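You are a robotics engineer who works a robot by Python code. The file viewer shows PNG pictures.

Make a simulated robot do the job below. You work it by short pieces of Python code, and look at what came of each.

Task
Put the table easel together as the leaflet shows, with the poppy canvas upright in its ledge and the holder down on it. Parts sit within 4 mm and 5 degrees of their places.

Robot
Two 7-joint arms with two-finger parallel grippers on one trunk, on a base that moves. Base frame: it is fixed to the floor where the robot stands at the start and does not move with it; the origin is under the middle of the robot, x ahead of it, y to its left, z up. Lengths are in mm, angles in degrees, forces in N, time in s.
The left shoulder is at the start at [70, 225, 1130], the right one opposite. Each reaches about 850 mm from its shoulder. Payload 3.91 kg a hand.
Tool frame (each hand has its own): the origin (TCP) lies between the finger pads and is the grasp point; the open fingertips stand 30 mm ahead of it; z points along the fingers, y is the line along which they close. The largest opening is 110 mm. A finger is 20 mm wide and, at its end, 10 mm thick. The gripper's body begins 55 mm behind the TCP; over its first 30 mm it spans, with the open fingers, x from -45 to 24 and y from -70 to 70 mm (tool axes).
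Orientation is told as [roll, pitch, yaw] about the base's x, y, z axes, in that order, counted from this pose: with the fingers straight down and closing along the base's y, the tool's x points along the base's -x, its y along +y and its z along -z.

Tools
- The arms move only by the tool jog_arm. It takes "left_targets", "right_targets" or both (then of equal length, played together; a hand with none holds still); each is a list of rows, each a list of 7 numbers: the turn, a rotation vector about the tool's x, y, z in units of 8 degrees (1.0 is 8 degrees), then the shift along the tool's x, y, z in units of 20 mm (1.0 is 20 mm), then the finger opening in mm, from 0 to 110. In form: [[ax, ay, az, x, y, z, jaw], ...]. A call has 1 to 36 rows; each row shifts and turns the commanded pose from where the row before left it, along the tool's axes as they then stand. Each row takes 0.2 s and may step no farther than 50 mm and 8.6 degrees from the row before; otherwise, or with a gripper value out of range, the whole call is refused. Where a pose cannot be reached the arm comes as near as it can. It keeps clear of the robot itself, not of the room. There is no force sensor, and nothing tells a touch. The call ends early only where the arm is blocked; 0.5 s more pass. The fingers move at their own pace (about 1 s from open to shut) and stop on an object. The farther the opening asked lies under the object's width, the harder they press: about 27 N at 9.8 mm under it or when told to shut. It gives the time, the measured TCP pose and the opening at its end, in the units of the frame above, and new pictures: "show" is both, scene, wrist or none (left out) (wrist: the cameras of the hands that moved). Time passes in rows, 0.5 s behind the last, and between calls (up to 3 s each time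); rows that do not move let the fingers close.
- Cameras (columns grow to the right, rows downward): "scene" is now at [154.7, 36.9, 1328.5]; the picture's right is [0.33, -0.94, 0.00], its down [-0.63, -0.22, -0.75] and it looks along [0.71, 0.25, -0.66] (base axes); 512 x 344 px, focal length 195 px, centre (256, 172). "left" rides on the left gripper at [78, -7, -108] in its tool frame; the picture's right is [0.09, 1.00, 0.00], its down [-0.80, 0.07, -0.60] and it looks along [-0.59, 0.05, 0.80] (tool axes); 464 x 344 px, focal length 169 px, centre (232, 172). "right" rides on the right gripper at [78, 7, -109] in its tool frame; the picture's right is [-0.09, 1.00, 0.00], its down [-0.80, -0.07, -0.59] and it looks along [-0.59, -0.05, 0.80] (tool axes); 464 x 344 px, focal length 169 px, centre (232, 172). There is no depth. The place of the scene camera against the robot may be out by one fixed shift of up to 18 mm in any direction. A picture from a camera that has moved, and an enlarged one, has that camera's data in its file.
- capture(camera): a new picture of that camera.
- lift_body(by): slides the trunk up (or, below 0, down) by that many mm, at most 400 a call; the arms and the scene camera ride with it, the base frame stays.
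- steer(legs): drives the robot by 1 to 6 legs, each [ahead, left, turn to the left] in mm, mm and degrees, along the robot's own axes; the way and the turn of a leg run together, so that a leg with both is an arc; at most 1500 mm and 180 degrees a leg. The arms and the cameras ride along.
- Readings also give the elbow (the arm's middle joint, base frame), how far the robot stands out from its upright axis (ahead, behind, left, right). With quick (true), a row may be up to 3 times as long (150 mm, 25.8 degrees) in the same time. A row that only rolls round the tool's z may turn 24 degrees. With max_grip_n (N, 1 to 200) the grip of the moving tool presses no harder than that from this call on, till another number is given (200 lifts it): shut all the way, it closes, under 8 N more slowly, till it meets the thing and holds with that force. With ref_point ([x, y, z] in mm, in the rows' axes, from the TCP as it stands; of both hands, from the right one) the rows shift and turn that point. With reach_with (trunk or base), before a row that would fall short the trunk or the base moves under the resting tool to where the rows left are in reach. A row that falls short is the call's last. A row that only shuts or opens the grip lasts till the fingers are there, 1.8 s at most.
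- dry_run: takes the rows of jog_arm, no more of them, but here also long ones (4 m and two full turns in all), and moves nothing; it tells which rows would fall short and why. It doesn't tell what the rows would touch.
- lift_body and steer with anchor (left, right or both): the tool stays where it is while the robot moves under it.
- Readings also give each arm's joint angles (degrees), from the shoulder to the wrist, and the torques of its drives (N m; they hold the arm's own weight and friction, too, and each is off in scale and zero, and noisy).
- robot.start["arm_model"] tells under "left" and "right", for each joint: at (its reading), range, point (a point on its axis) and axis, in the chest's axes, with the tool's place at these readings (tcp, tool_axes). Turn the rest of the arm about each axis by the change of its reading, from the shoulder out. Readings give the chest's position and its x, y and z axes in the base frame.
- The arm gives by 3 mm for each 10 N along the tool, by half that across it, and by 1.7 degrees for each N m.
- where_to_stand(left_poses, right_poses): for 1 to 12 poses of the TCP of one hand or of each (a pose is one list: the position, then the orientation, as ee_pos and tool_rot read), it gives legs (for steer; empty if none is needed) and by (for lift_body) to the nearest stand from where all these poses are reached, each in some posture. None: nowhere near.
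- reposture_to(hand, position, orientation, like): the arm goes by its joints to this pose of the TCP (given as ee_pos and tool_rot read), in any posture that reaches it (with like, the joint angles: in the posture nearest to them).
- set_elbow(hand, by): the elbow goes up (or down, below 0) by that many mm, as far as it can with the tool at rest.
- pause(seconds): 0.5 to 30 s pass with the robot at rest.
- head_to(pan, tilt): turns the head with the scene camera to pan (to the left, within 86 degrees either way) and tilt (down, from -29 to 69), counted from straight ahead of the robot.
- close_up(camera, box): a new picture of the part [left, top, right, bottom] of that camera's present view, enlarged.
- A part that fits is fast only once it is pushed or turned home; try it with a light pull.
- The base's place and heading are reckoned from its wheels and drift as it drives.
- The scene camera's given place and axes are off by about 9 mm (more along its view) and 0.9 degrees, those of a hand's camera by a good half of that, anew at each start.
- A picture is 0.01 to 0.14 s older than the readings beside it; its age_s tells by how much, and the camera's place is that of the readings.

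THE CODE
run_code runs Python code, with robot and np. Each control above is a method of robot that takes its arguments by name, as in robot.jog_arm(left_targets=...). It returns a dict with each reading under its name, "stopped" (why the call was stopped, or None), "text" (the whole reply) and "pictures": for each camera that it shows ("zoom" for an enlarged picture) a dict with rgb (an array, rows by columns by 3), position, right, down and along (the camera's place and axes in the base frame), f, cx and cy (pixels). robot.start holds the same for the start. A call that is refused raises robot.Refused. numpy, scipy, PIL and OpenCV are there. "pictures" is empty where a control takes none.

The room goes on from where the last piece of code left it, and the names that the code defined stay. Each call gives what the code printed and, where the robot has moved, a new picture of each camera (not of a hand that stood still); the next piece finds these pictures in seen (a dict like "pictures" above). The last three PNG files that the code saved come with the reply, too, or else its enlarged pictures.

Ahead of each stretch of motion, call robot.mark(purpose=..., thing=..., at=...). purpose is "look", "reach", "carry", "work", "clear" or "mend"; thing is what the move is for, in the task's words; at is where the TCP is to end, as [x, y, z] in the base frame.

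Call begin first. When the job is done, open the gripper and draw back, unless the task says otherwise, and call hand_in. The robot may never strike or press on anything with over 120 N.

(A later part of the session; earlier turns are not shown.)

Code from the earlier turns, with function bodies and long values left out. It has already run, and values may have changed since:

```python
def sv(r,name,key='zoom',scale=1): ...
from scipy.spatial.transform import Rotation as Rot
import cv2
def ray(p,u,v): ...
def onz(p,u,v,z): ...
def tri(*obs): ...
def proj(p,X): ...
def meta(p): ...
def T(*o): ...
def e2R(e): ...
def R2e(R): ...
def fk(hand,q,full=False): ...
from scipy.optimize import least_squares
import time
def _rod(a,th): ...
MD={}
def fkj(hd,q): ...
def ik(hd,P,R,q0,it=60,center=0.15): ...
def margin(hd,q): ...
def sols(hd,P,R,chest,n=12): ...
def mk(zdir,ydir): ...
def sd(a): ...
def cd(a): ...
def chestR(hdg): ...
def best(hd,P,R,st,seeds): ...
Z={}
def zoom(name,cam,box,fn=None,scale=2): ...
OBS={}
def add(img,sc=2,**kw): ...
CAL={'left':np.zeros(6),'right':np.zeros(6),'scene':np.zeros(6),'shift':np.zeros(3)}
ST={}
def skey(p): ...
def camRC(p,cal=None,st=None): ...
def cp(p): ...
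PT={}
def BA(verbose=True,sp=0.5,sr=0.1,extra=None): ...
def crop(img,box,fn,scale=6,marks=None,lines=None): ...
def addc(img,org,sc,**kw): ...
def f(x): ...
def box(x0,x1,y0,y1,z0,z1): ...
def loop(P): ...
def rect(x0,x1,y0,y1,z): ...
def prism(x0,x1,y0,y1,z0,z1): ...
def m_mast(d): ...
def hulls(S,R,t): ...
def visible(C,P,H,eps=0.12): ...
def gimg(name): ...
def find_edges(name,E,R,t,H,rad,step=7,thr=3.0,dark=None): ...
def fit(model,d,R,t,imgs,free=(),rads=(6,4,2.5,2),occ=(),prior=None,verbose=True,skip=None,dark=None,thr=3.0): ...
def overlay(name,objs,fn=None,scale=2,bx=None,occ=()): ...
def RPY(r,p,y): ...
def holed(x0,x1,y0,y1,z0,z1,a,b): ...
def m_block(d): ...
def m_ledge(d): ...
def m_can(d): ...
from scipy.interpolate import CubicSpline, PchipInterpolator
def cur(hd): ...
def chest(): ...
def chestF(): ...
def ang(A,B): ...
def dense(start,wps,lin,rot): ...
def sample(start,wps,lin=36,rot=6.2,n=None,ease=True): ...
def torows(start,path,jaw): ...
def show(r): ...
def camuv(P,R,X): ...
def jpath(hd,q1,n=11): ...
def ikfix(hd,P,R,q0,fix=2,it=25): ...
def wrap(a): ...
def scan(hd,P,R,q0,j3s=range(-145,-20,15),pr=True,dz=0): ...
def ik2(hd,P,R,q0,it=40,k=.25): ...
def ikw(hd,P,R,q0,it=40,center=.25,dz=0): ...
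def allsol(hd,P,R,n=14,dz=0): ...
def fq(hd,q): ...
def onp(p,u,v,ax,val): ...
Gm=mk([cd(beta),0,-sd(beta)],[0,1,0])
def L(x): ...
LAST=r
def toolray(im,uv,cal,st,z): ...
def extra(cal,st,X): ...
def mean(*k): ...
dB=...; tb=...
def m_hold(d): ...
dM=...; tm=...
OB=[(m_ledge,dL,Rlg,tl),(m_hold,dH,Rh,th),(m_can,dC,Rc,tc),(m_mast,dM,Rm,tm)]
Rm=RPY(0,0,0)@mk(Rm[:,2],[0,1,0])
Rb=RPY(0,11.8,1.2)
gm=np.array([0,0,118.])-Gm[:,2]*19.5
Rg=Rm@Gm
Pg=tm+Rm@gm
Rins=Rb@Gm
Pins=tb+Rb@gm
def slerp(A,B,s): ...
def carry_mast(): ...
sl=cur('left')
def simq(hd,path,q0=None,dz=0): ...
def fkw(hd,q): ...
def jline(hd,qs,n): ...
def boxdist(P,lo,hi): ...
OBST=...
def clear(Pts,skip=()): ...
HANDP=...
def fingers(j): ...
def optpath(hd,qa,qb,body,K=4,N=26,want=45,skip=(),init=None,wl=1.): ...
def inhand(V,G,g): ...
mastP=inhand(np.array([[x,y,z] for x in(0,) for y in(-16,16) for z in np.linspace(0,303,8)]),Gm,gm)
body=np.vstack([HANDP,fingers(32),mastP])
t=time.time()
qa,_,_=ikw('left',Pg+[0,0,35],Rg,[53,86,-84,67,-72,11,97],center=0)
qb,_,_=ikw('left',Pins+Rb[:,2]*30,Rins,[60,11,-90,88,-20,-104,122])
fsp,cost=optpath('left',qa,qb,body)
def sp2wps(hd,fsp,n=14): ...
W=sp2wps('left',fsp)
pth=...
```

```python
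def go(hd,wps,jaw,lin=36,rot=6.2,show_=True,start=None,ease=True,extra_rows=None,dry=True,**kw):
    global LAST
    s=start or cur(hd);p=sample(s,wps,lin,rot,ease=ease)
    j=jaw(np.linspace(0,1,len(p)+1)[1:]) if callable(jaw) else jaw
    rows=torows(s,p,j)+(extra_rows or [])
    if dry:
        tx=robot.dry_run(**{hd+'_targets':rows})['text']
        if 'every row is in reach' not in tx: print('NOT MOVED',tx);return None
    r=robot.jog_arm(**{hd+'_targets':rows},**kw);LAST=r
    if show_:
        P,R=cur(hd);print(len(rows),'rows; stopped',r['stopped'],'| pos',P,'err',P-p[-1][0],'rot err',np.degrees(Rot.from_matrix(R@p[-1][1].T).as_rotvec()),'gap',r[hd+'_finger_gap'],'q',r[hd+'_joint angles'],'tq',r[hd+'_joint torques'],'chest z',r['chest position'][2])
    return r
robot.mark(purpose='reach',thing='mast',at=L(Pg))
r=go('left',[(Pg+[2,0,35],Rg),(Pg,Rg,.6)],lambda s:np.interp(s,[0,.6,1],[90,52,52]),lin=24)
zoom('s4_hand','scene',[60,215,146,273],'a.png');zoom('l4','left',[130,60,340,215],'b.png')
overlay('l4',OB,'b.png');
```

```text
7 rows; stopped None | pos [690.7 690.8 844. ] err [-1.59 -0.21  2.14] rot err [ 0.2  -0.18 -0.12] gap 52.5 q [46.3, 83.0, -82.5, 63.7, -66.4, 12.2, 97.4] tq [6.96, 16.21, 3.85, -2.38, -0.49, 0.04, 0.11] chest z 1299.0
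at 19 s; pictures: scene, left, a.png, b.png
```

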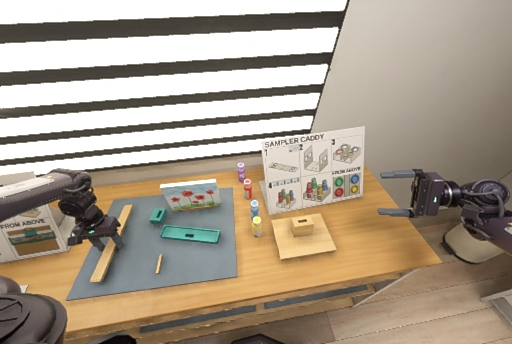

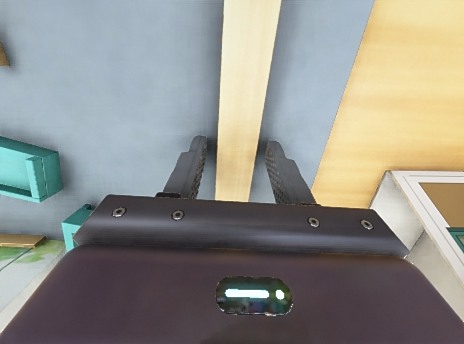

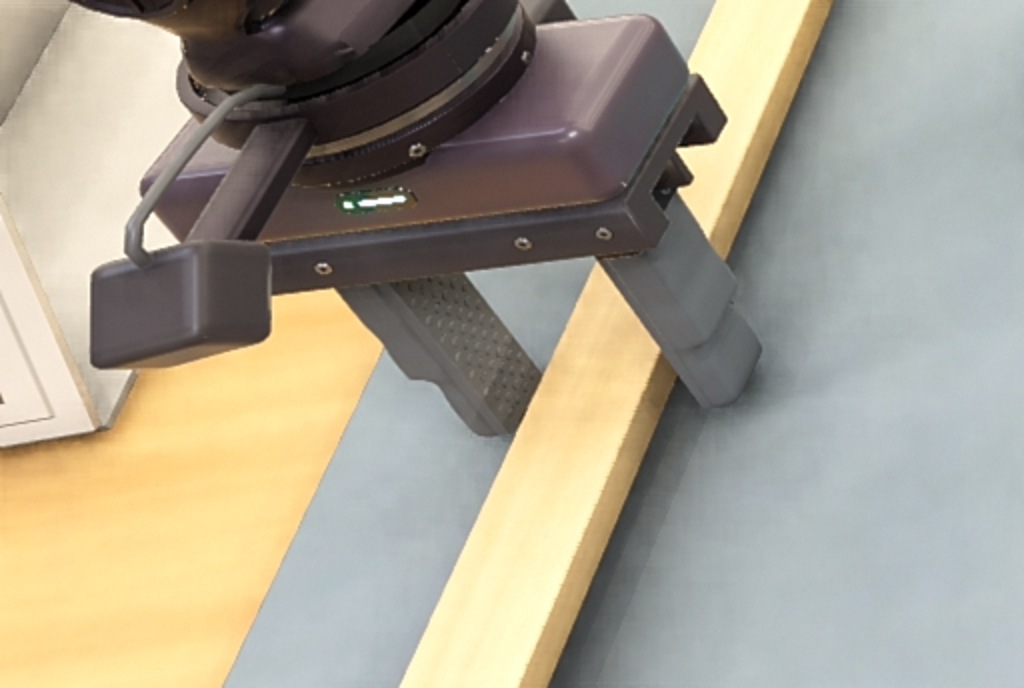

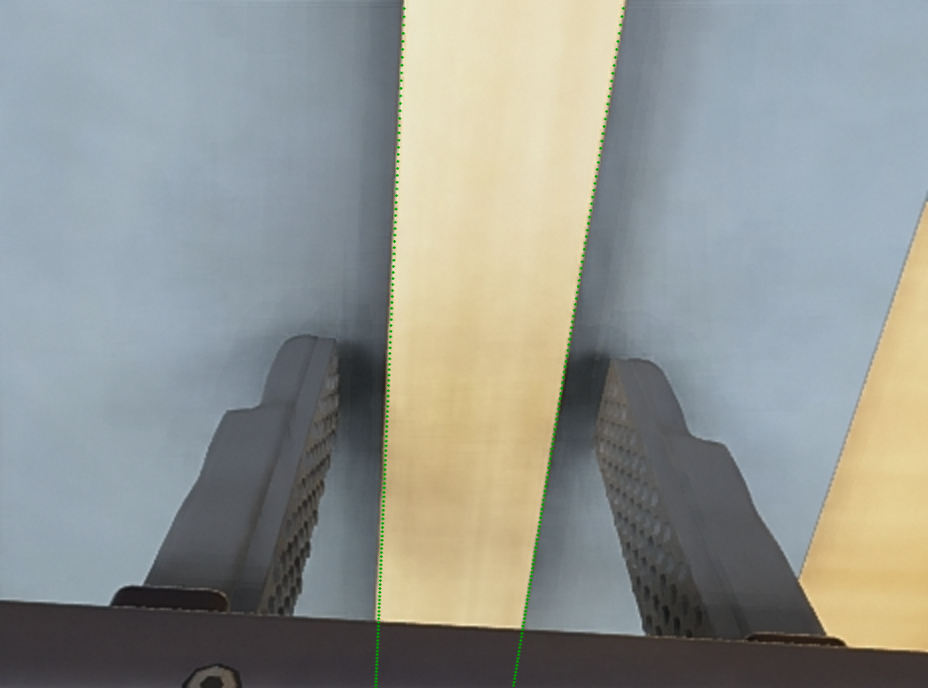

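```python
CMD={'left':(np.array([689.8,690.6,843.95]),RPY(.1,-.2,0)@Rg)}
def go(hd,wps,jaw,lin=36,rot=6.2,ease=True,extra_rows=None,dry=True,pre_rows=None,**kw):
    global LAST
    s=CMD[hd];p=sample(s,wps,lin,rot,ease=ease)
    j=jaw(np.linspace(0,1,len(p)+1)[1:]) if callable(jaw) else jaw
    rows=(pre_rows or [])+torows(s,p,j)+(extra_rows or [])
    if dry:
        tx=robot.dry_run(**{hd+'_targets':rows})['text']
        if 'every row is in reach' not in tx: print('NOT MOVED',len(rows),tx);return None
    r=robot.jog_arm(**{hd+'_targets':rows},**kw);LAST=r;CMD[hd]=p[-1]
    P,R=cur(hd);print(len(rows),'rows; stopped',r['stopped'],'| pos',P,'err',P-p[-1][0],'rot err',np.degrees(Rot.from_matrix(R@p[-1][1].T).as_rotvec()),'gap',r[hd+'_finger_gap'],'\n  q',r[hd+'_joint angles'],'tq',r[hd+'_joint torques'],'chest z',r['chest position'][2])
    if r['stopped']: print(r['text'])
    return r
def grip(j):return [[0,0,0,0,0,0,j]]
r=go('left',[(np.array([690.5,690.8,842.3]),Rg)],46,extra_rows=grip(0))
zoom('s5_mast','scene',[70,198,200,286],'a.png');zoom('l5','left',[130,0,340,215],'b.png');zoom('r5','right',[180,0,260,60])
d_,Rm2,tm2,M=fit(m_mast,dM,Rm,tm,['s5_mast','l5','r5'],rads=(4,3,2),dark=70)
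overlay('l5',[(m_mast,dM,Rm2,tm2)],'b.png');overlay('s5_mast',[(m_mast,dM,Rm2,tm2)],'a.png')
P,R=cur('left');print(Rm2.T@(P-tm2),Rm2.T@R,gm,Gm)
```

```text
2 rows; stopped None | pos [691.6 691.2 841. ] err [ 1.1  0.4 -1.3] rot err [0.   0.22 0.02] gap 31.2 
  q [46.1, 82.4, -82.6, 62.7, -66.5, 12.4, 97.0] tq [7.89, 15.5, 3.79, -3.1, -0.56, 0.15, 0.03] chest z 1298.9
t [569.66 690.87 830.62] rpy [163.29  86.59 163.16] {}
    [('s5_mast', 137, 0.19), ('l5', 63, 0.66), ('r5', 118, 0.26)]
[-17.31   0.84 121.15] [[-0.15  0.02  0.99]
 [ 0.    1.   -0.02]
 [-0.99 -0.   -0.15]] [-19.31   0.   120.71] [[-0.14  0.    0.99]
 [ 0.    1.    0.  ]
 [-0.99  0.   -0.14]]
at 20 s; pictures: scene, left, b.png, a.png
```

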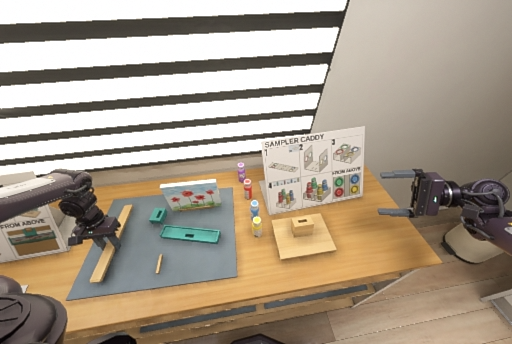

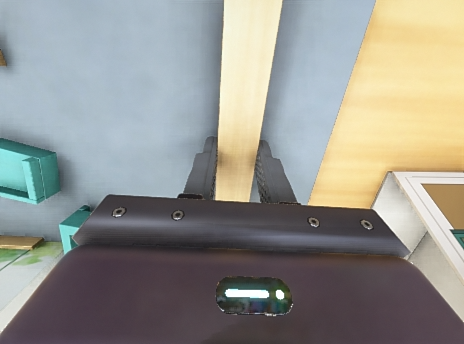

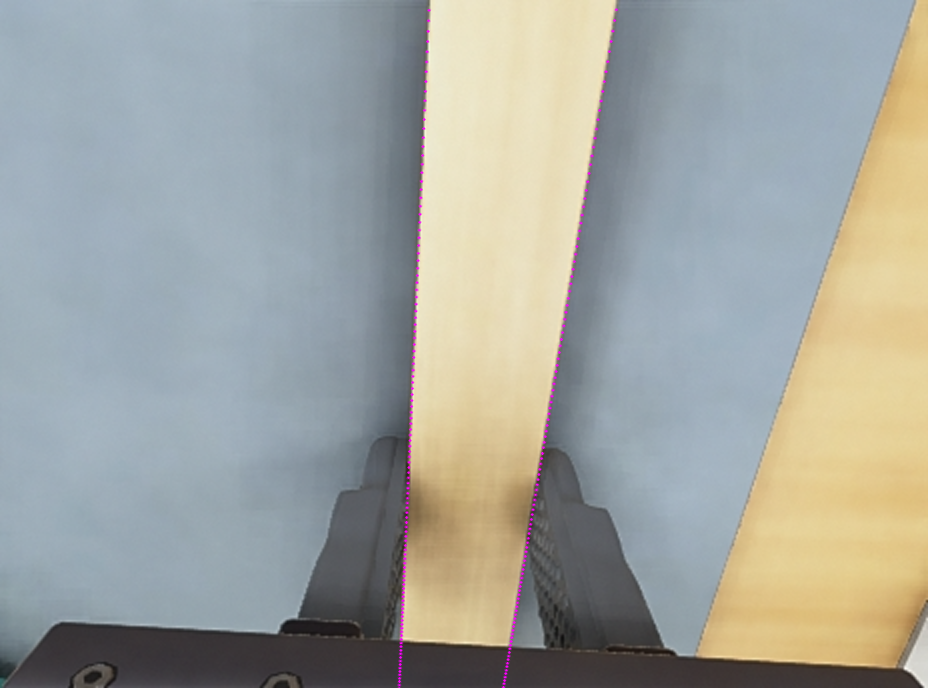

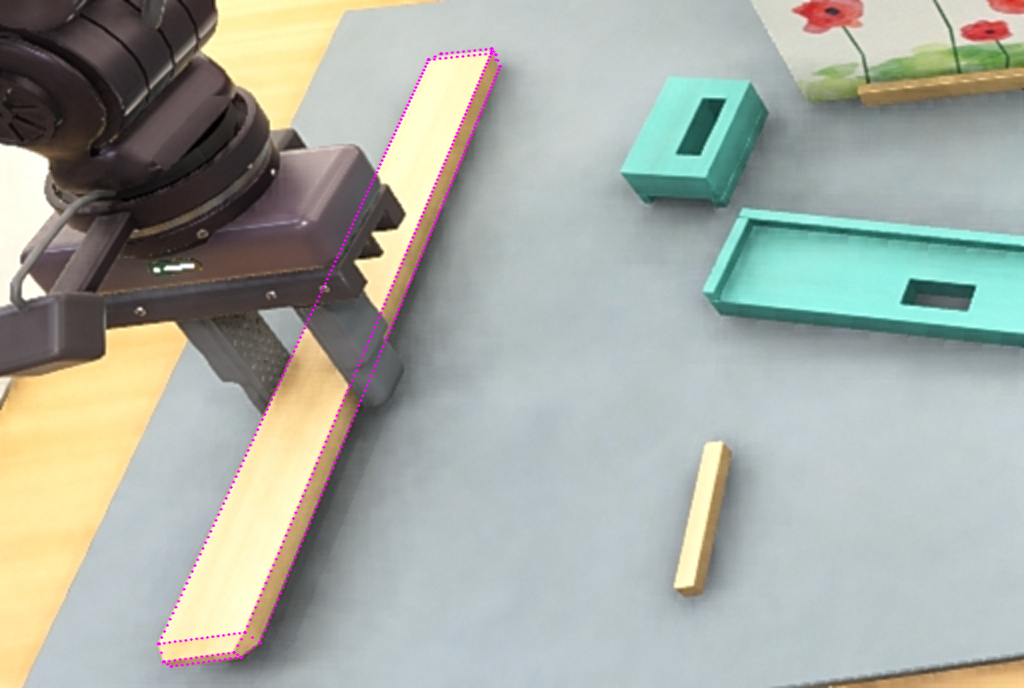

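```python
robot.mark(purpose='carry',thing='mast',at=L(Pins-Rb[:,2]*50))
r=go('left',[W[0]],0,lin=14)
def objnow(hd,G,g,cmd=False):
    P,R=CMD[hd] if cmd else cur(hd);Ro=R@G.T;return Ro,P-Ro@g
def zb(name,cam,pts,pad=8,fn=None):
    p=robot.capture(camera=cam)['pictures'][cam];p['cam']=cam;uv=proj(cp(p),np.array(pts));hh,ww=p['rgb'].shape[:2]
    lo=np.clip(uv.min(0)-pad,0,[ww-20,hh-20]);hi=np.clip(uv.max(0)+pad,20,[ww,hh]);c=(lo+hi)/2;sz=np.maximum(hi-lo,[ww/6,hh/6]);lo=np.clip(c-sz/2,0,[ww,hh]-sz)
    return zoom(name,cam,[*lo,*(lo+sz)],fn)
Ro,to=objnow('left',Gm,gm)
zb('s6_mast','scene',[to,to+Ro[:,2]*303]);zoom('l6','left',[130,0,340,215]);zb('r6','right',[to,to+Ro[:,2]*303])
d_,Ro,to,M=fit(m_mast,dM,Ro,to,['s6_mast','l6','r6'],rads=(6,4,3,2),dark=70)
overlay('s6_mast',[(m_mast,dM,Ro,to)],'a.png')
P,R=cur('left');print(Ro.T@(P-to),np.degrees(Rot.from_matrix(Ro.T@R@Gm.T).as_rotvec()))
```

```text
5 rows; stopped None | pos [692.4 691.5 877.3] err [0.11 0.49 0.44] rot err [0.   0.22 0.02] gap 31.2 
  q [48.7, 86.3, -80.1, 66.7, -71.5, 11.0, 96.6] tq [7.77, 15.29, 4.31, -2.01, -0.57, 0.04, 0.11] chest z 1298.9
t [571.97 693.67 864.01] rpy [164.9   87.04 164.42] {}
    [('s6_mast', 148, 0.24), ('l6', 66, 0.57), ('r6', 129, 0.27)]
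[-19.28  -0.95 119.64] [-0.45  0.85 -0.8 ]
at 22 s; pictures: scene, left, a.png
```

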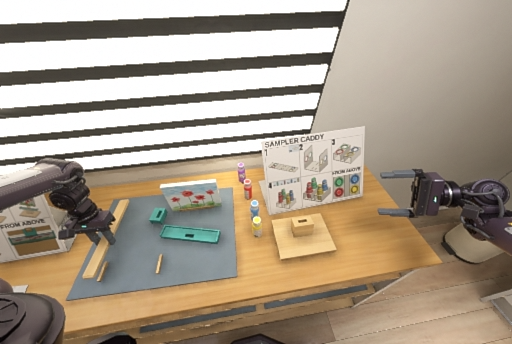

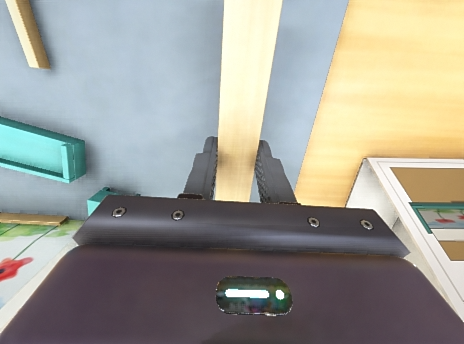

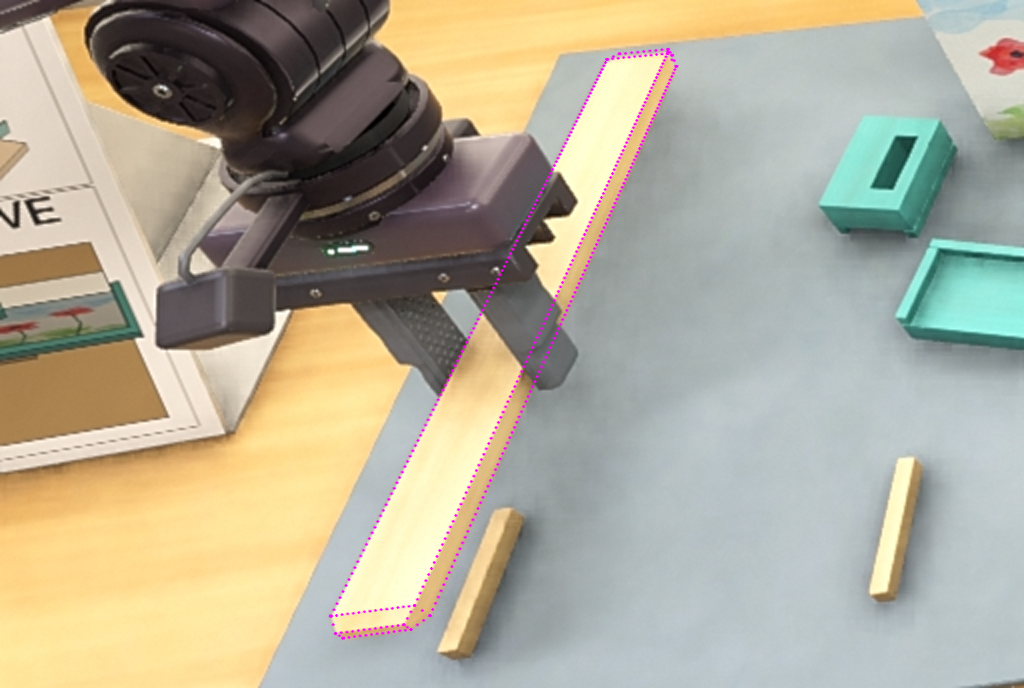

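```python
r=go('left',W[1:]+[(Pins+Rb[:,2]*12,Rins,.4)],0,lin=36,rot=6.5)
Ro,to=objnow('left',Gm,gm)
zb('s7_tip','scene',[tb-[30,45,60],tb+[20,45,60]],fn='a.png');zb('s7_mast','scene',[tb-[0,0,60],to+Ro[:,2]*303]);zb('r7_tip','right',[tb-[30,45,60],tb+[20,45,60]],fn='b.png');zb('r7_mast','right',[tb-[0,0,60],to+Ro[:,2]*303],fn='c.png');zoom('l7','left',[130,0,340,215]);
```

```text
26 rows; stopped None | pos [ 671.3    7.9 1008.4] err [ 1.14 -2.34 -1.59] rot err [ 0.1  -0.2   0.08] gap 31.2 
  q [65.5, 12.4, -100.2, 91.3, -0.8, -104.7, 111.8] tq [16.52, -2.34, 5.61, 3.72, 1.0, -0.27, 0.1] chest z 1297.0
at 28 s; pictures: scene, left, a.png, b.png, c.png
```

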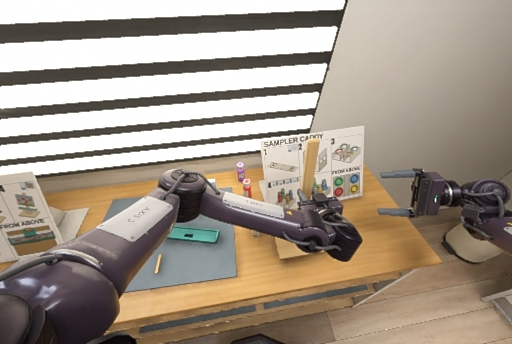

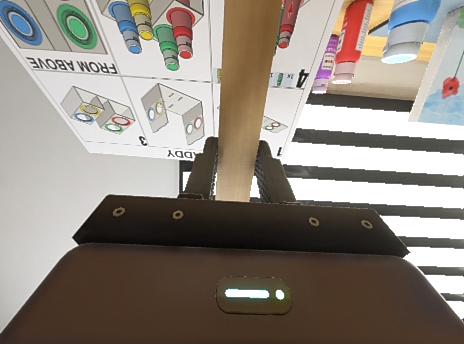

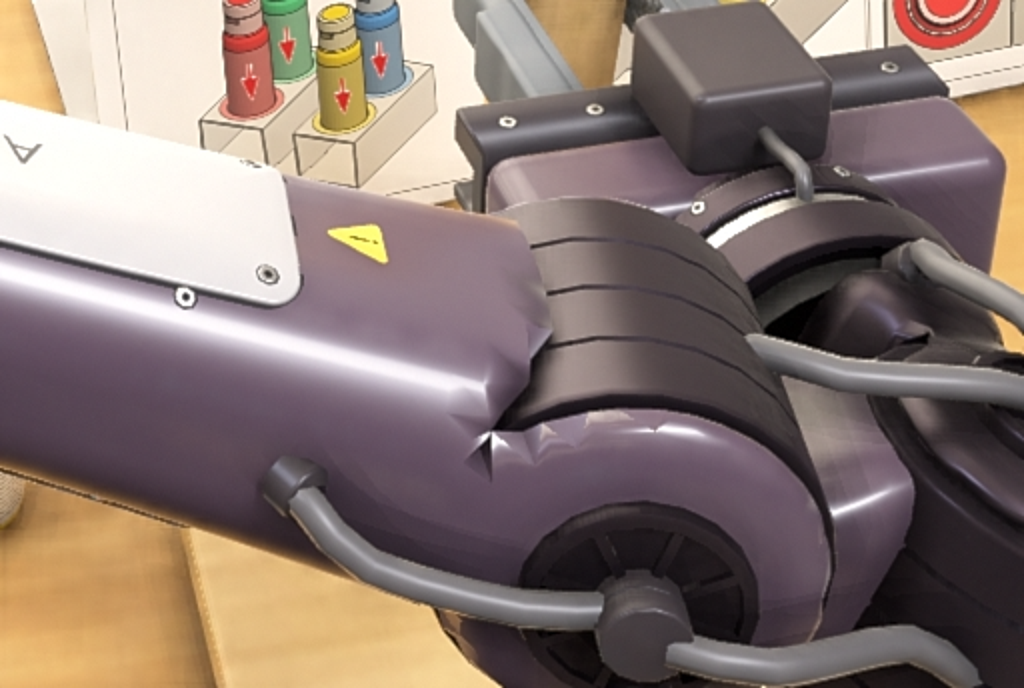

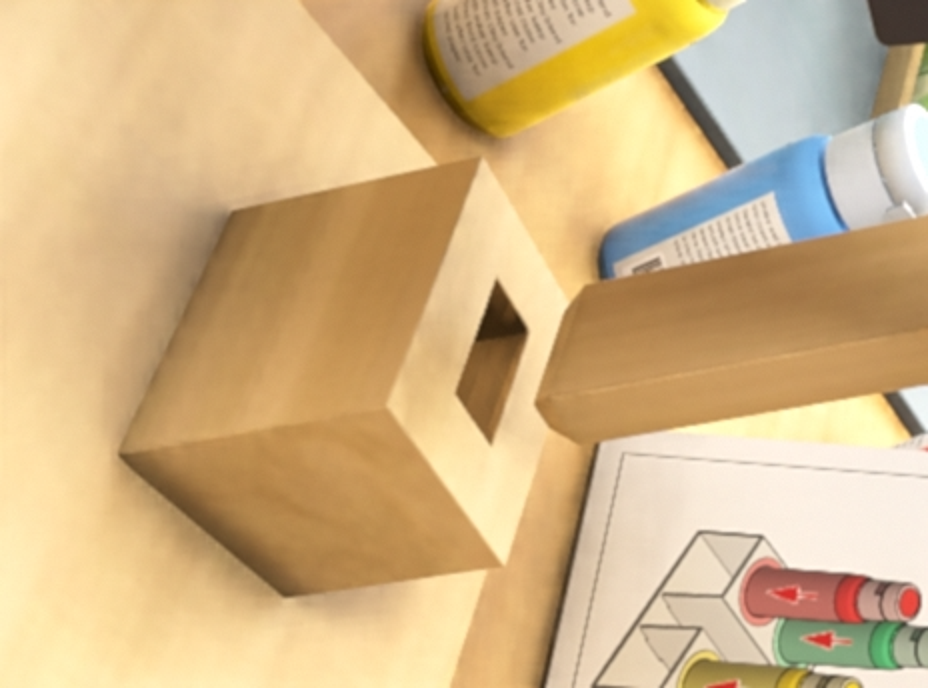

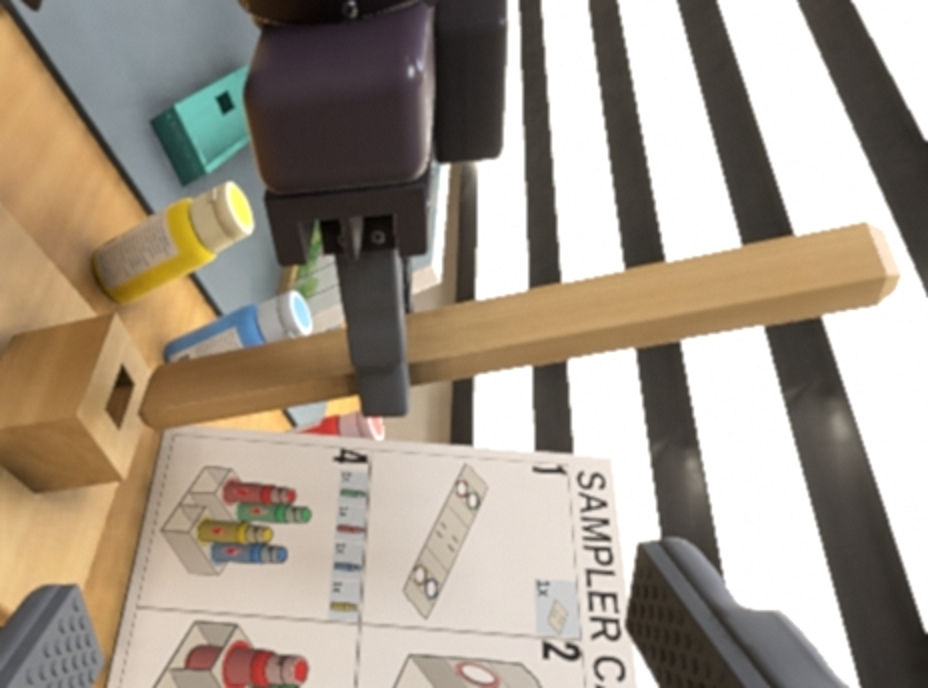

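```python
zoom('s7_lf','scene',[255,120,375,215],'a.png');zoom('r7_lf','right',[160,105,310,215],'b.png');zoom('l7_lf','left',[0,0,330,170],'c.png');zoom('s7_stat','scene',[130,215,250,295]);zoom('s7_bot','scene',[215,150,301,208]);
```

```text
at 28 s; pictures: a.png, b.png, c.png
```

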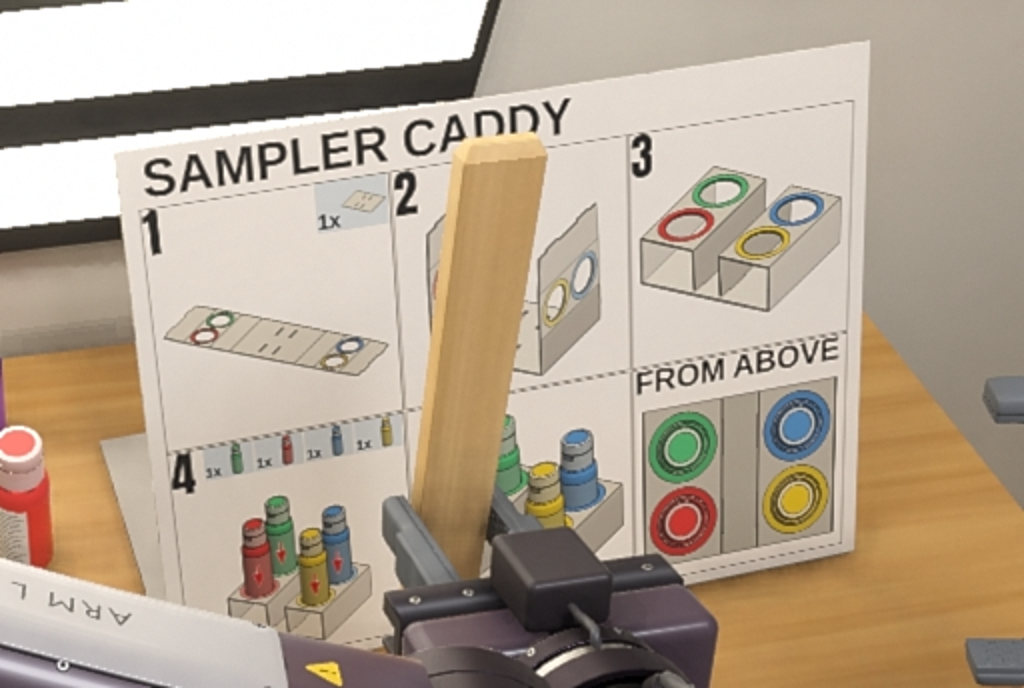

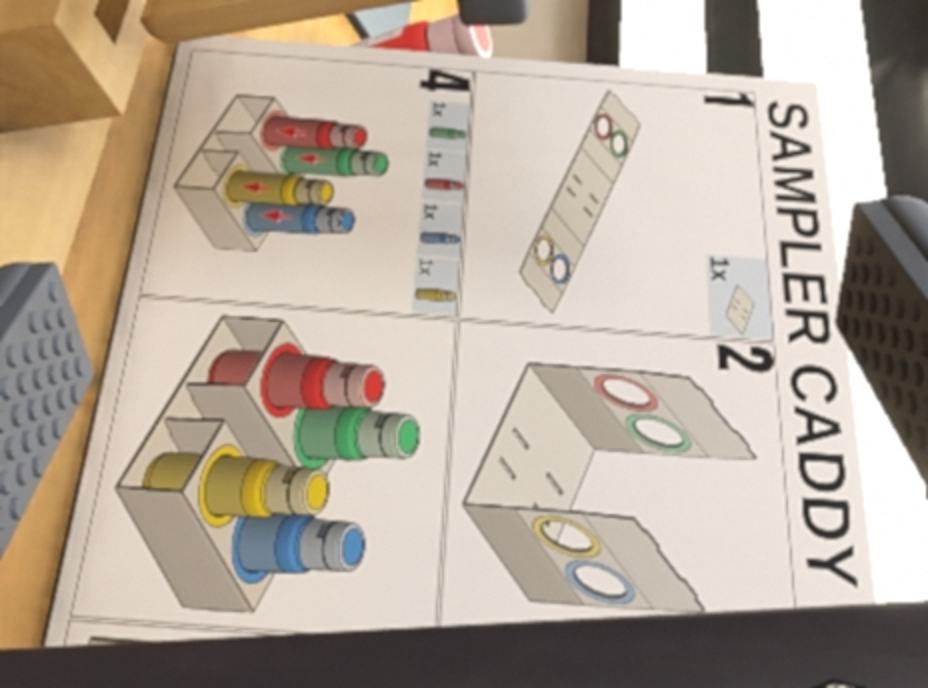

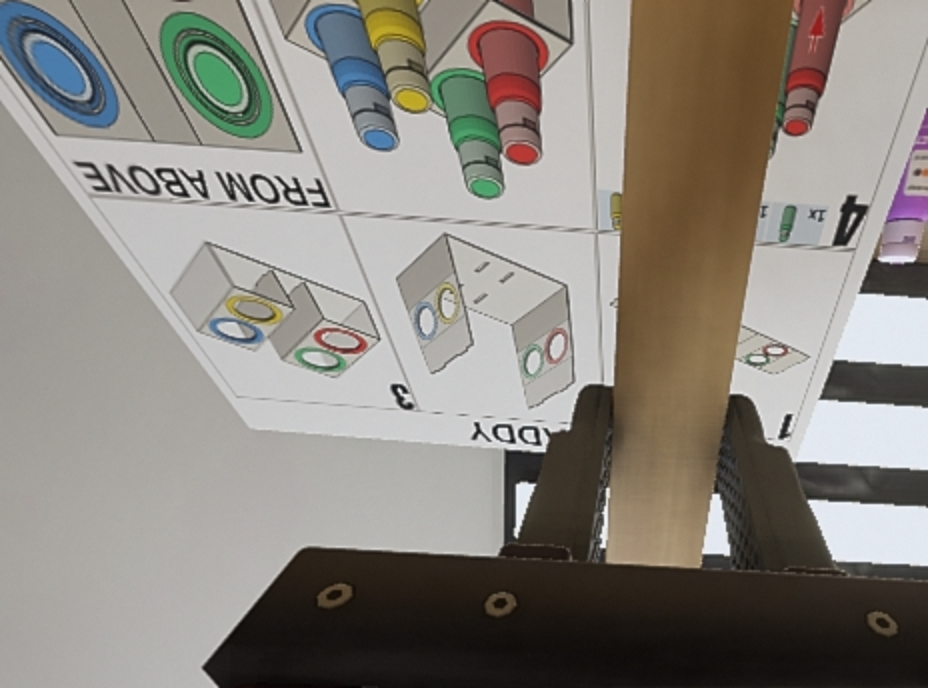

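```python
TL=tri((cp('s7_lf'),115/2,153/2),(cp('r7_lf'),818/2,85/2));TR=tri((cp('s7_lf'),869/2,40/2),(cp('l7_lf'),248/2,427/2));CC=tri((cp('s7_lf'),404/2,411/2),(cp('r7_lf'),459/2,319/2),(cp('l7_lf'),597/2,232/2))
print(TL,TR,CC,PT['leaf2'])
eu=TR[0]-TL[0];LW=np.linalg.norm(eu);eu/=LW;ev=PT['leaf2']-TL[0];ev-=eu*(ev@eu);LH=np.linalg.norm(ev);ev/=LH;print(LW,LH,(CC[0]-TL[0])@np.cross(eu,ev))
LO=TL[0];SC=1.5
def rectify(name):
    q=cp(name);uu,vv=np.meshgrid(np.arange(int(LW*SC))/SC,np.arange(int(LH*SC))/SC)
    X=LO+uu[...,None]*eu+vv[...,None]*ev;uv=proj(q,X)-.5;uv[((X-q['position'])@q['along'])<10]=-100
    g=cv2.cvtColor(np.ascontiguousarray(Z[name]['rgb']),cv2.COLOR_RGB2GRAY).astype(np.float32)
    im=cv2.remap(g,uv[...,0].astype(np.float32),uv[...,1].astype(np.float32),cv2.INTER_CUBIC,borderValue=0)
    ok=(uv[...,0]>2)&(uv[...,0]<g.shape[1]-3)&(uv[...,1]>2)&(uv[...,1]<g.shape[0]-3)
    return cv2.GaussianBlur(im,(0,0),1.0),ok
def match(tpl,im,ok,x,y,sr=9):
    hw=tpl.shape[0]//2;x0,y0,x1,y1=x-hw-sr,y-hw-sr,x+hw+sr+1,y+hw+sr+1
    if x0<0 or y0<0 or x1>im.shape[1] or y1>im.shape[0] or not ok[y-hw:y+hw+1,x-hw:x+hw+1].all():return None
    c=cv2.matchTemplate(im[y0:y1,x0:x1],tpl,cv2.TM_CCOEFF_NORMED);j,i=np.unravel_index(c.argmax(),c.shape)
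    if c[j,i]<.88 or min(i,j)==0 or max(i,j)==2*sr:return None
    dx=(c[j,i-1]-c[j,i+1])/(2*(c[j,i-1]-2*c[j,i]+c[j,i+1]));dy=(c[j-1,i]-c[j+1,i])/(2*(c[j-1,i]-2*c[j,i]+c[j+1,i]))
    return x+i-sr+dx,y+j-sr+dy
LIB={};HW=11
def grow(names):
    RR={n:rectify(n) for n in names}
    for n,(im,ok) in RR.items():
        mask=cv2.erode(ok.astype(np.uint8),np.ones((2*HW+3,2*HW+3),np.uint8),borderValue=0)
        pts=cv2.goodFeaturesToTrack(im,120,0.02,24,mask=mask,blockSize=9)
        for x,y in pts[:,0].astype(int):
            if any(abs(x-a)<22 and abs(y-b)<22 for a,b,_ in LIB.values()):continue
            tpl=im[y-HW:y+HW+1,x-HW:x+HW+1].copy()
            if any(match(tpl,*RR[m],x,y) for m in names if Z[m]['cam']!=Z[n]['cam']): LIB['lf%d'%len(LIB)]=(x,y,tpl)
def lfobs(name,store=True):
    im,ok=rectify(name);out={}
    for k,(x,y,tpl) in LIB.items():
        m=match(tpl,im,ok,x,y)
        if m: out[k]=tuple(proj(cp(name),LO+eu*m[0]/SC+ev*m[1]/SC))
    if store:
        for k,uv in out.items():OBS[(name,k)]=uv
    return out
grow(['s7_lf','r7_lf','l7_lf']);print(len(LIB))
for n in('s7_lf','r7_lf','l7_lf','r7_mast','r7_tip','r2_base','s3_base','s1_base','r1_base','l1_base','s7_tip'):print(n,len(lfobs(n)))
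add('r7_tip',hFL=(497,278),hBL=(528,333),hBR=(492,443),hFR=(456,393),bFL=(480,157),bBR=(502,567),bFR=(388,407),bbFL=(231,212),bbFR=(120,456),leaf2=(601,431))
overlay('s7_stat',OB[:1],'a.png');crop('s7_bot',(0,0,512,344),'b.png',2);
```

```text
(array([ 896.21,  124.91, 1064.62]), [0.6, 0.6]) (array([ 929.03, -294.01, 1067.19]), [1.4, 1.4]) (array([826.5 , -23.79, 924.44]), [0.7, 0.4, 1.0]) [744.7  112.13 805.37]
420.21775650820814 300.5438361756831 1.3914664110704205
102
s7_lf 88
r7_lf 68
l7_lf 73
r7_mast 41
r7_tip 3
r2_base 0
s3_base 0
s1_base 0
r1_base 4
l1_base 0
s7_tip 5
at 28 s; pictures: a.png, b.png
```

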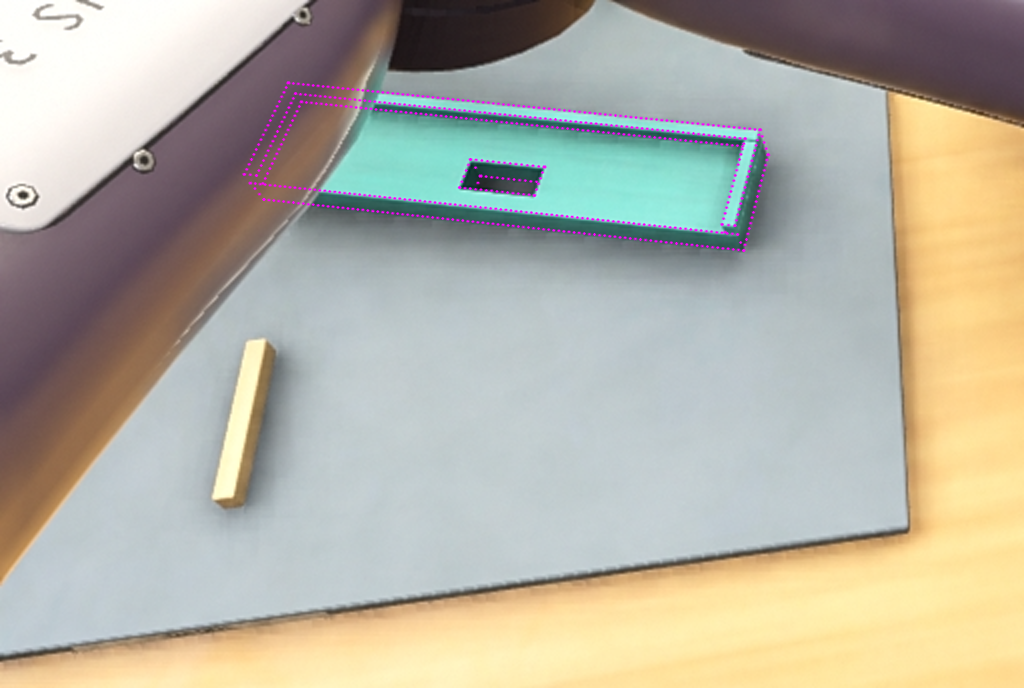

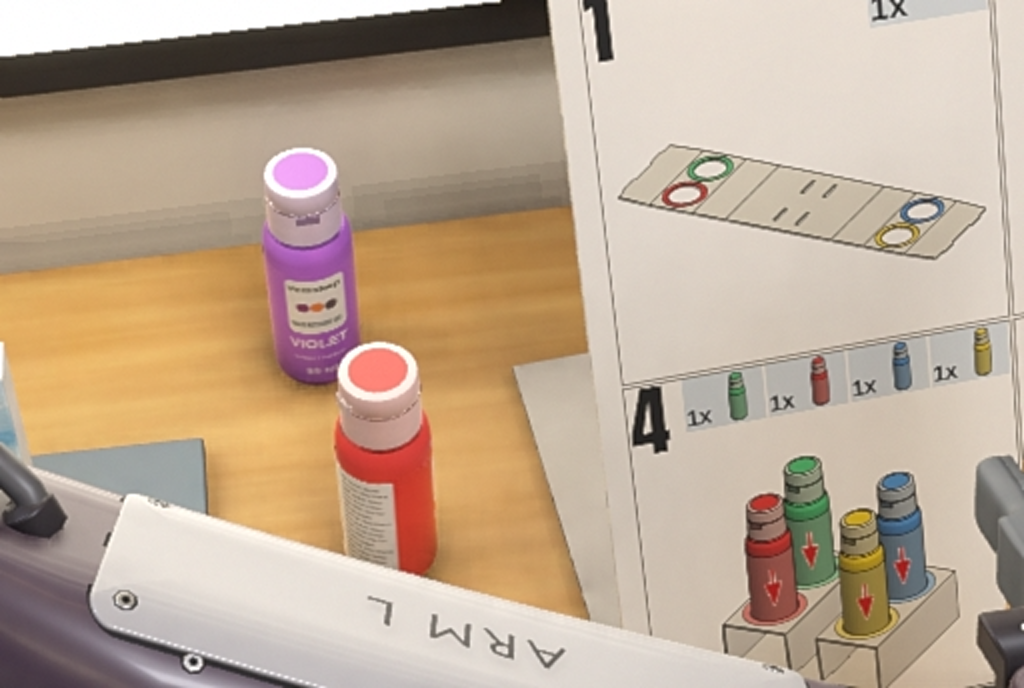

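```python
add('s7_stat',matNR=(909,528),lsNL=(460,189),lsNR=(534,196),lsFR=(544,167),lipR=(760,132));add('s7_bot',matFR=(203,439));lfobs('s7_bot')
t=time.time();BA(sp=0.8,sr=0.12,extra=extra);print(time.time()-t)
dB,Rb2,tb2,M=fit(m_block,dB,Rb,mean('hBL','hBR','hFL','hFR'),['s1_base','l1_base','r1_base','r2_base','s3_base','r7_tip'],rads=(4,3,2))
Ro,to=objnow('left',Gm,gm)
d_,Ro,to,M=fit(m_mast,dM,Ro,to,['s7_lf','s7_mast','r7_tip','r7_mast','l7'],rads=(9,6,4,3,2),free=('L','W','T'))
def rel(Ra,ta,Ro,to):print('  rel pos',Ra.T@(to-ta),'rel rot',np.degrees(Rot.from_matrix(Ra.T@Ro).as_rotvec()))
rel(Rb2,tb2,Ro,to)
O=[(m_mast,d_,Ro,to),(m_block,dB,Rb2,tb2)]
overlay('r7_tip',O,'a.png');overlay('s7_lf',O,'b.png');overlay('r7_mast',O,'c.png');
```

```text
left [-3.22  0.79  5.5  -0.64 -0.42  0.29]
right [ 0.49 -0.32  6.16  0.33 -0.36 -0.51]
scene [-2.18  0.28 -4.64  0.66  0.02  1.01]
shift [9.04 0.8  1.22]
('left', np.float64(542.2), np.float64(0.2), np.float64(971.2)) [-0.75 -0.25  0.88  0.   -0.05  0.08]
('left', np.float64(597.6), np.float64(429.6), np.float64(1424.5)) [-0.02 -0.22 -0.53 -0.03 -0.   -0.02]
('left', np.float64(633.6), np.float64(695.3), np.float64(1047.0)) [ 0.35 -0.65 -0.24  0.04 -0.   -0.03]
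('right', np.float64(386.7), np.float64(168.8), np.float64(1438.5)) [ 0.4   0.52  0.61  0.1  -0.12  0.06]
('right', np.float64(509.4), np.float64(-271.5), np.float64(1108.4)) [-0.03 -0.47  0.04  0.04  0.06 -0.07]
('right', np.float64(510.7), np.float64(-267.7), np.float64(1110.2)) [-0.33 -0.07 -0.42 -0.11  0.01 -0.05]
('scene', np.float64(302.5), np.float64(293.6), np.float64(1501.0)) [ 0.16 -0.17 -0.29 -0.01  0.   -0.03]
('scene', np.float64(320.3), np.float64(207.9), np.float64(1486.3)) [ 0.04  0.   -0.18  0.02  0.01  0.04]
('scene', np.float64(320.4), np.float64(212.3), np.float64(1487.9)) [-0.03 -0.07  0.21  0.01 -0.    0.01]
('scene', np.float64(325.6), np.float64(213.5), np.float64(1498.6)) [-0.23  0.24  0.21  0.01 -0.01  0.01]
l1_base 0.6 []
l1_mastF 0.24 []
l1_mat 0.29 []
l1_parts 0.74 [('P4', [-1.8, 0.1])]
l2_can 0.32 []
l2_led 0.4 []
l2_scrA 0.03 []
l2_scrB 0.11 []
l7_lf 0.09 []
r1_base 0.85 [('bBL', [0.6, 1.9])]
r1_mastF 0.31 []
r1_mat 0.25 []
r1_parts 0.72 [('cBFL', [-2.4, -0.2])]
r2_base 0.64 []
r2_parts 0.65 [('P4', [0.8, 1.5])]
r7_lf 0.12 []
r7_mast 0.13 []
r7_tip 0.54 []
s1_base 0.46 []
s1_mastF 0.37 []
s1_mat 0.62 []
s1_parts 0.48 []
s2_parts 0.86 [('P5', [-0.9, -1.5])]
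s3_base 0.56 []
s3_hand 0.32 []
s3_parts 0.47 []
s7_bot 0.13 []
s7_lf 0.15 []
s7_stat 0.4 []
s7_tip 0.12 []
75.89017605781555
t [660.27  11.06 875.87] rpy [-0.03 11.69  1.06] {}
    [('s1_base', 74, 0.23), ('l1_base', 72, 0.12), ('r1_base', 63, 0.21), ('r2_base', 147, 0.23), ('s3_base', 77, 0.09), ('r7_tip', 127, 0.29)]
t [665.56   9.45 887.68] rpy [ 0.3  11.16  0.48] {'L': 299.83, 'W': 31.73, 'T': 11.29}
    [('s7_lf', 117, 0.22), ('s7_mast', 111, 0.18), ('r7_tip', 105, 0.13), ('r7_mast', 173, 0.35), ('l7', 71, 0.19)]
  rel pos [ 2.76 -1.72 12.63] rel rot [ 0.44 -0.53 -0.57]
at 28 s; pictures: a.png, b.png, c.png
```

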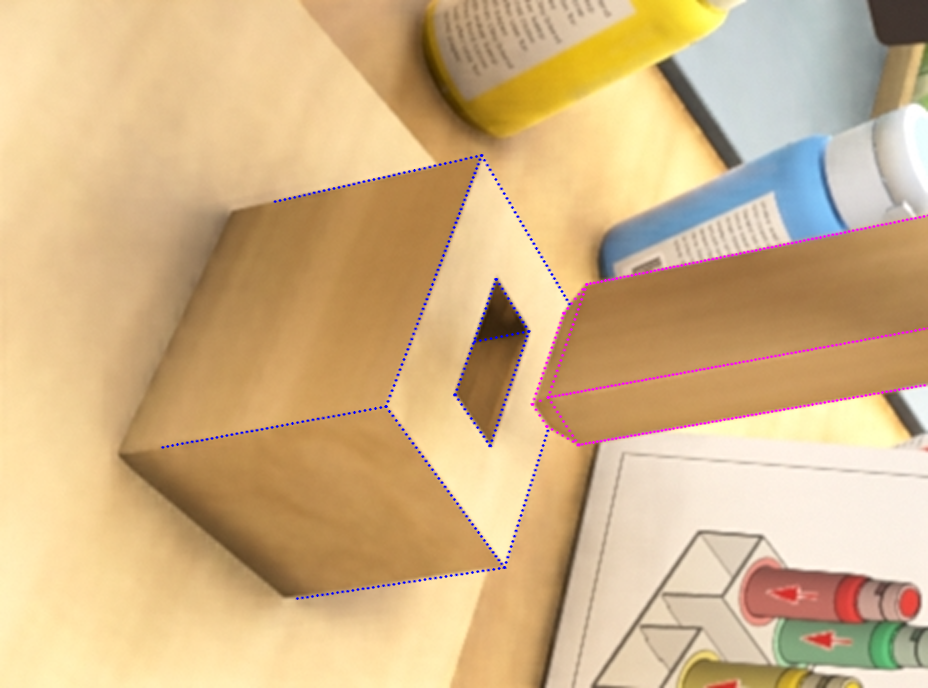

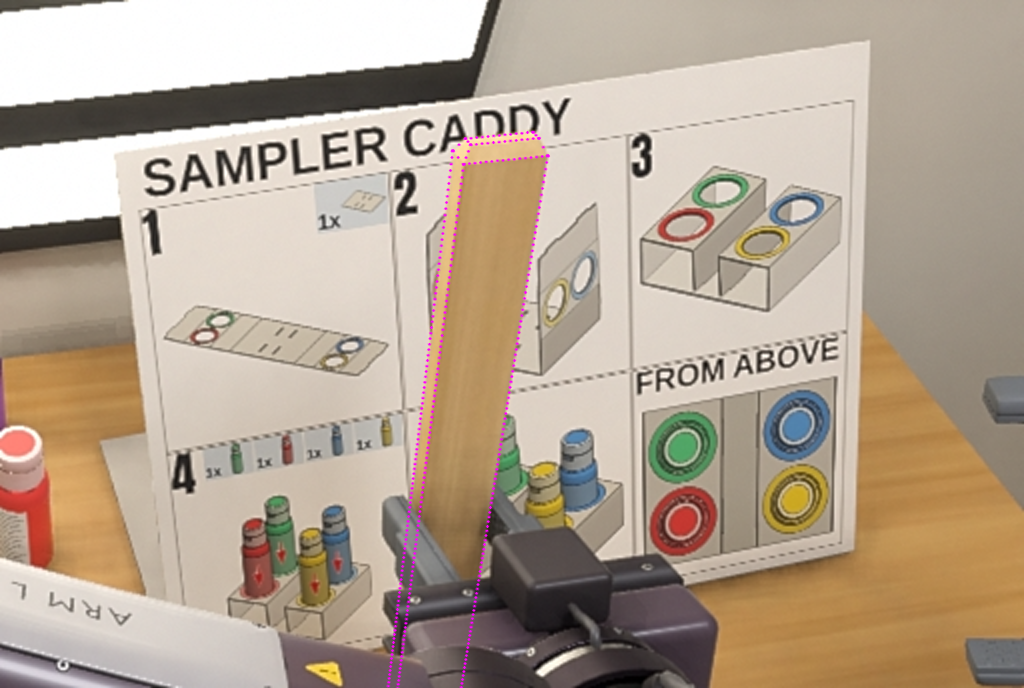

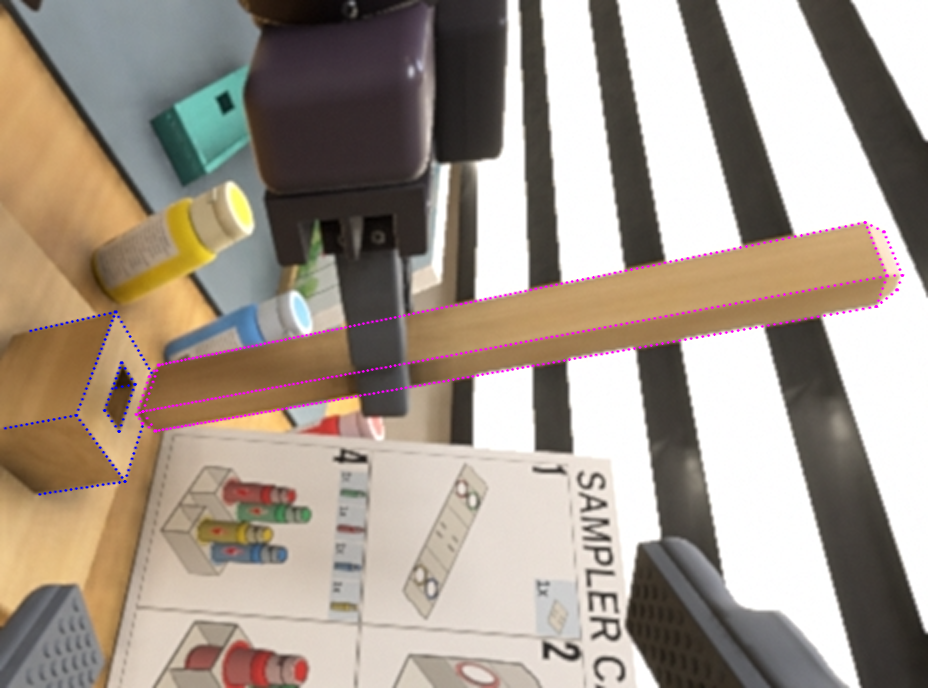

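```python
dM.update(L=300,W=31.8,T=11.5);tb=tb2.copy();Rb=RPY(0,11.85,1.1)
def reg(names,pts={},verbose=True):
    obs=[(n,PT[k],uv) for n in names for k,uv in lfobs(n,False).items() if k in PT]+[(n,PT[k],np.array(uv)/2) for n,dd in pts.items() for k,uv in dd.items()]
    for key in {skey(Z[n]) for n,_,_ in obs}:
        ob=[o for o in obs if skey(Z[o[0]])==key]
        def f(x):
            out=[]
            for n in {o[0] for o in ob}:
                p=Z[n];R,C=camRC(p,CAL,{key:x});X=np.array([o[1] for o in ob if o[0]==n]);uv=np.array([o[2] for o in ob if o[0]==n]);Y=(X-C)@R
                out.append((np.c_[p['cx']+p['f']*Y[:,0]/Y[:,2],p['cy']+p['f']*Y[:,1]/Y[:,2]]-uv).ravel()/.35)
            return np.r_[np.concatenate(out),x/[.8,.8,.8,.12,.12,.12]]
        s=least_squares(f,np.zeros(6),loss='soft_l1',f_scale=2);ST[key]=s.x
        if verbose:print('reg',key[0],len(ob),s.x,'rms',round(float(np.sqrt((s.fun[:-6]**2).mean())*.35),2))
def toolfor(Rt,tt,Ro,to,hd='left'):
    P,R=CMD[hd];D=Rt@Ro.T;return tt+D@(P-to),D@R
HOLD=(Ro,to,CMD['left'])
def at(Rt,tt):
    Ro,to,(P,R)=HOLD;D=Rt@Ro.T;return tt+D@(P-to),D@R
def predict():
    Ro,to,(P,R)=HOLD;P2,R2=CMD['left'];D=R2@R.T;return D@Ro,P2+D@(to-P)
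n_=[8]
def look_mast(tag):
    Ro,to=predict()
    zoom(f's{tag}_lf','scene',[255,120,375,215]);zoom(f'r{tag}_lf','right',[160,105,310,215]);zoom(f'l{tag}_lf','left',[0,0,330,170])
    zb(f'r{tag}_tip','right',[tb-[30,45,60],tb+[20,45,60]]);zb(f'r{tag}_mast','right',[tb-[0,0,60],to+Ro[:,2]*303]);zoom(f'l{tag}','left',[130,0,340,215])
    reg([f's{tag}_lf',f'r{tag}_lf',f'l{tag}_lf'])
    _,Rb2,tb2,_=fit(m_block,dB,Rb,tb,[f'r{tag}_tip'],rads=(4,3,2),prior=[3,3,.3,.3,.3,1],occ=hulls(m_mast(dM)[1],Ro,to))
    _,Ro2,to2,_=fit(m_mast,dM,Ro,to,[f's{tag}_lf',f'r{tag}_tip',f'r{tag}_mast',f'l{tag}'],rads=(9,6,4,3,2),occ=hulls(m_block(dB)[1],Rb2,tb2))
    print('block moved');rel(Rb,tb,Rb2,tb2);print('mast vs block');rel(Rb2,tb2,Ro2,to2);print('mast vs expected');rel(Ro,to,Ro2,to2)
    O=[(m_mast,dM,Ro2,to2),(m_block,dB,Rb2,tb2)];overlay(f'r{tag}_tip',O,'a.png');overlay(f'r{tag}_mast',O,'b.png')
    return Rb2,tb2,Ro2,to2
r=go('left',[at(Rb,tb+Rb[:,2]*4),at(Rb,tb-Rb[:,2]*28)],0,lin=6,rot=1)
o=look_mast(8)
```

```text
9 rows; stopped None | pos [661.1  13.3 968.7] err [ 0.54  0.84 -2.  ] rot err [-0.24 -0.01 -0.19] gap 31.2 
  q [63.5, 10.6, -104.3, 87.7, 1.0, -103.3, 115.5] tq [14.52, -2.15, 4.91, 2.78, 0.69, -0.63, -0.1] chest z 1297.0
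reg right 68 [ 0.31 -0.45  0.12  0.06  0.03 -0.08] rms 0.13
reg scene 90 [-0.46 -0.16 -0.03  0.01  0.04  0.04] rms 0.09
reg left 70 [ 0.57  0.37  0.33 -0.03 -0.05 -0.01] rms 0.13
t [661.15  12.62 874.65] rpy [ 0.35 11.79  1.4 ] {}
    [('r8_tip', 93, 0.15)]
t [654.34  10.93 848.28] rpy [-0.47 11.94  0.74] {}
    [('s8_lf', 99, 0.24), ('r8_tip', 91, 0.22), ('r8_mast', 154, 0.29), ('l8', 71, 0.21)]
block moved
  rel pos [ 1.15  1.54 -1.01] rel rot [ 0.29 -0.06  0.29]
mast vs block
  rel pos [ -1.32  -1.69 -27.2 ] rel rot [-0.68  0.15 -0.65]
mast vs expected
  rel pos [-0.14 -0.02 -0.22] rel rot [-0.39  0.09 -0.35]
at 30 s; pictures: scene, left, a.png, b.png
```

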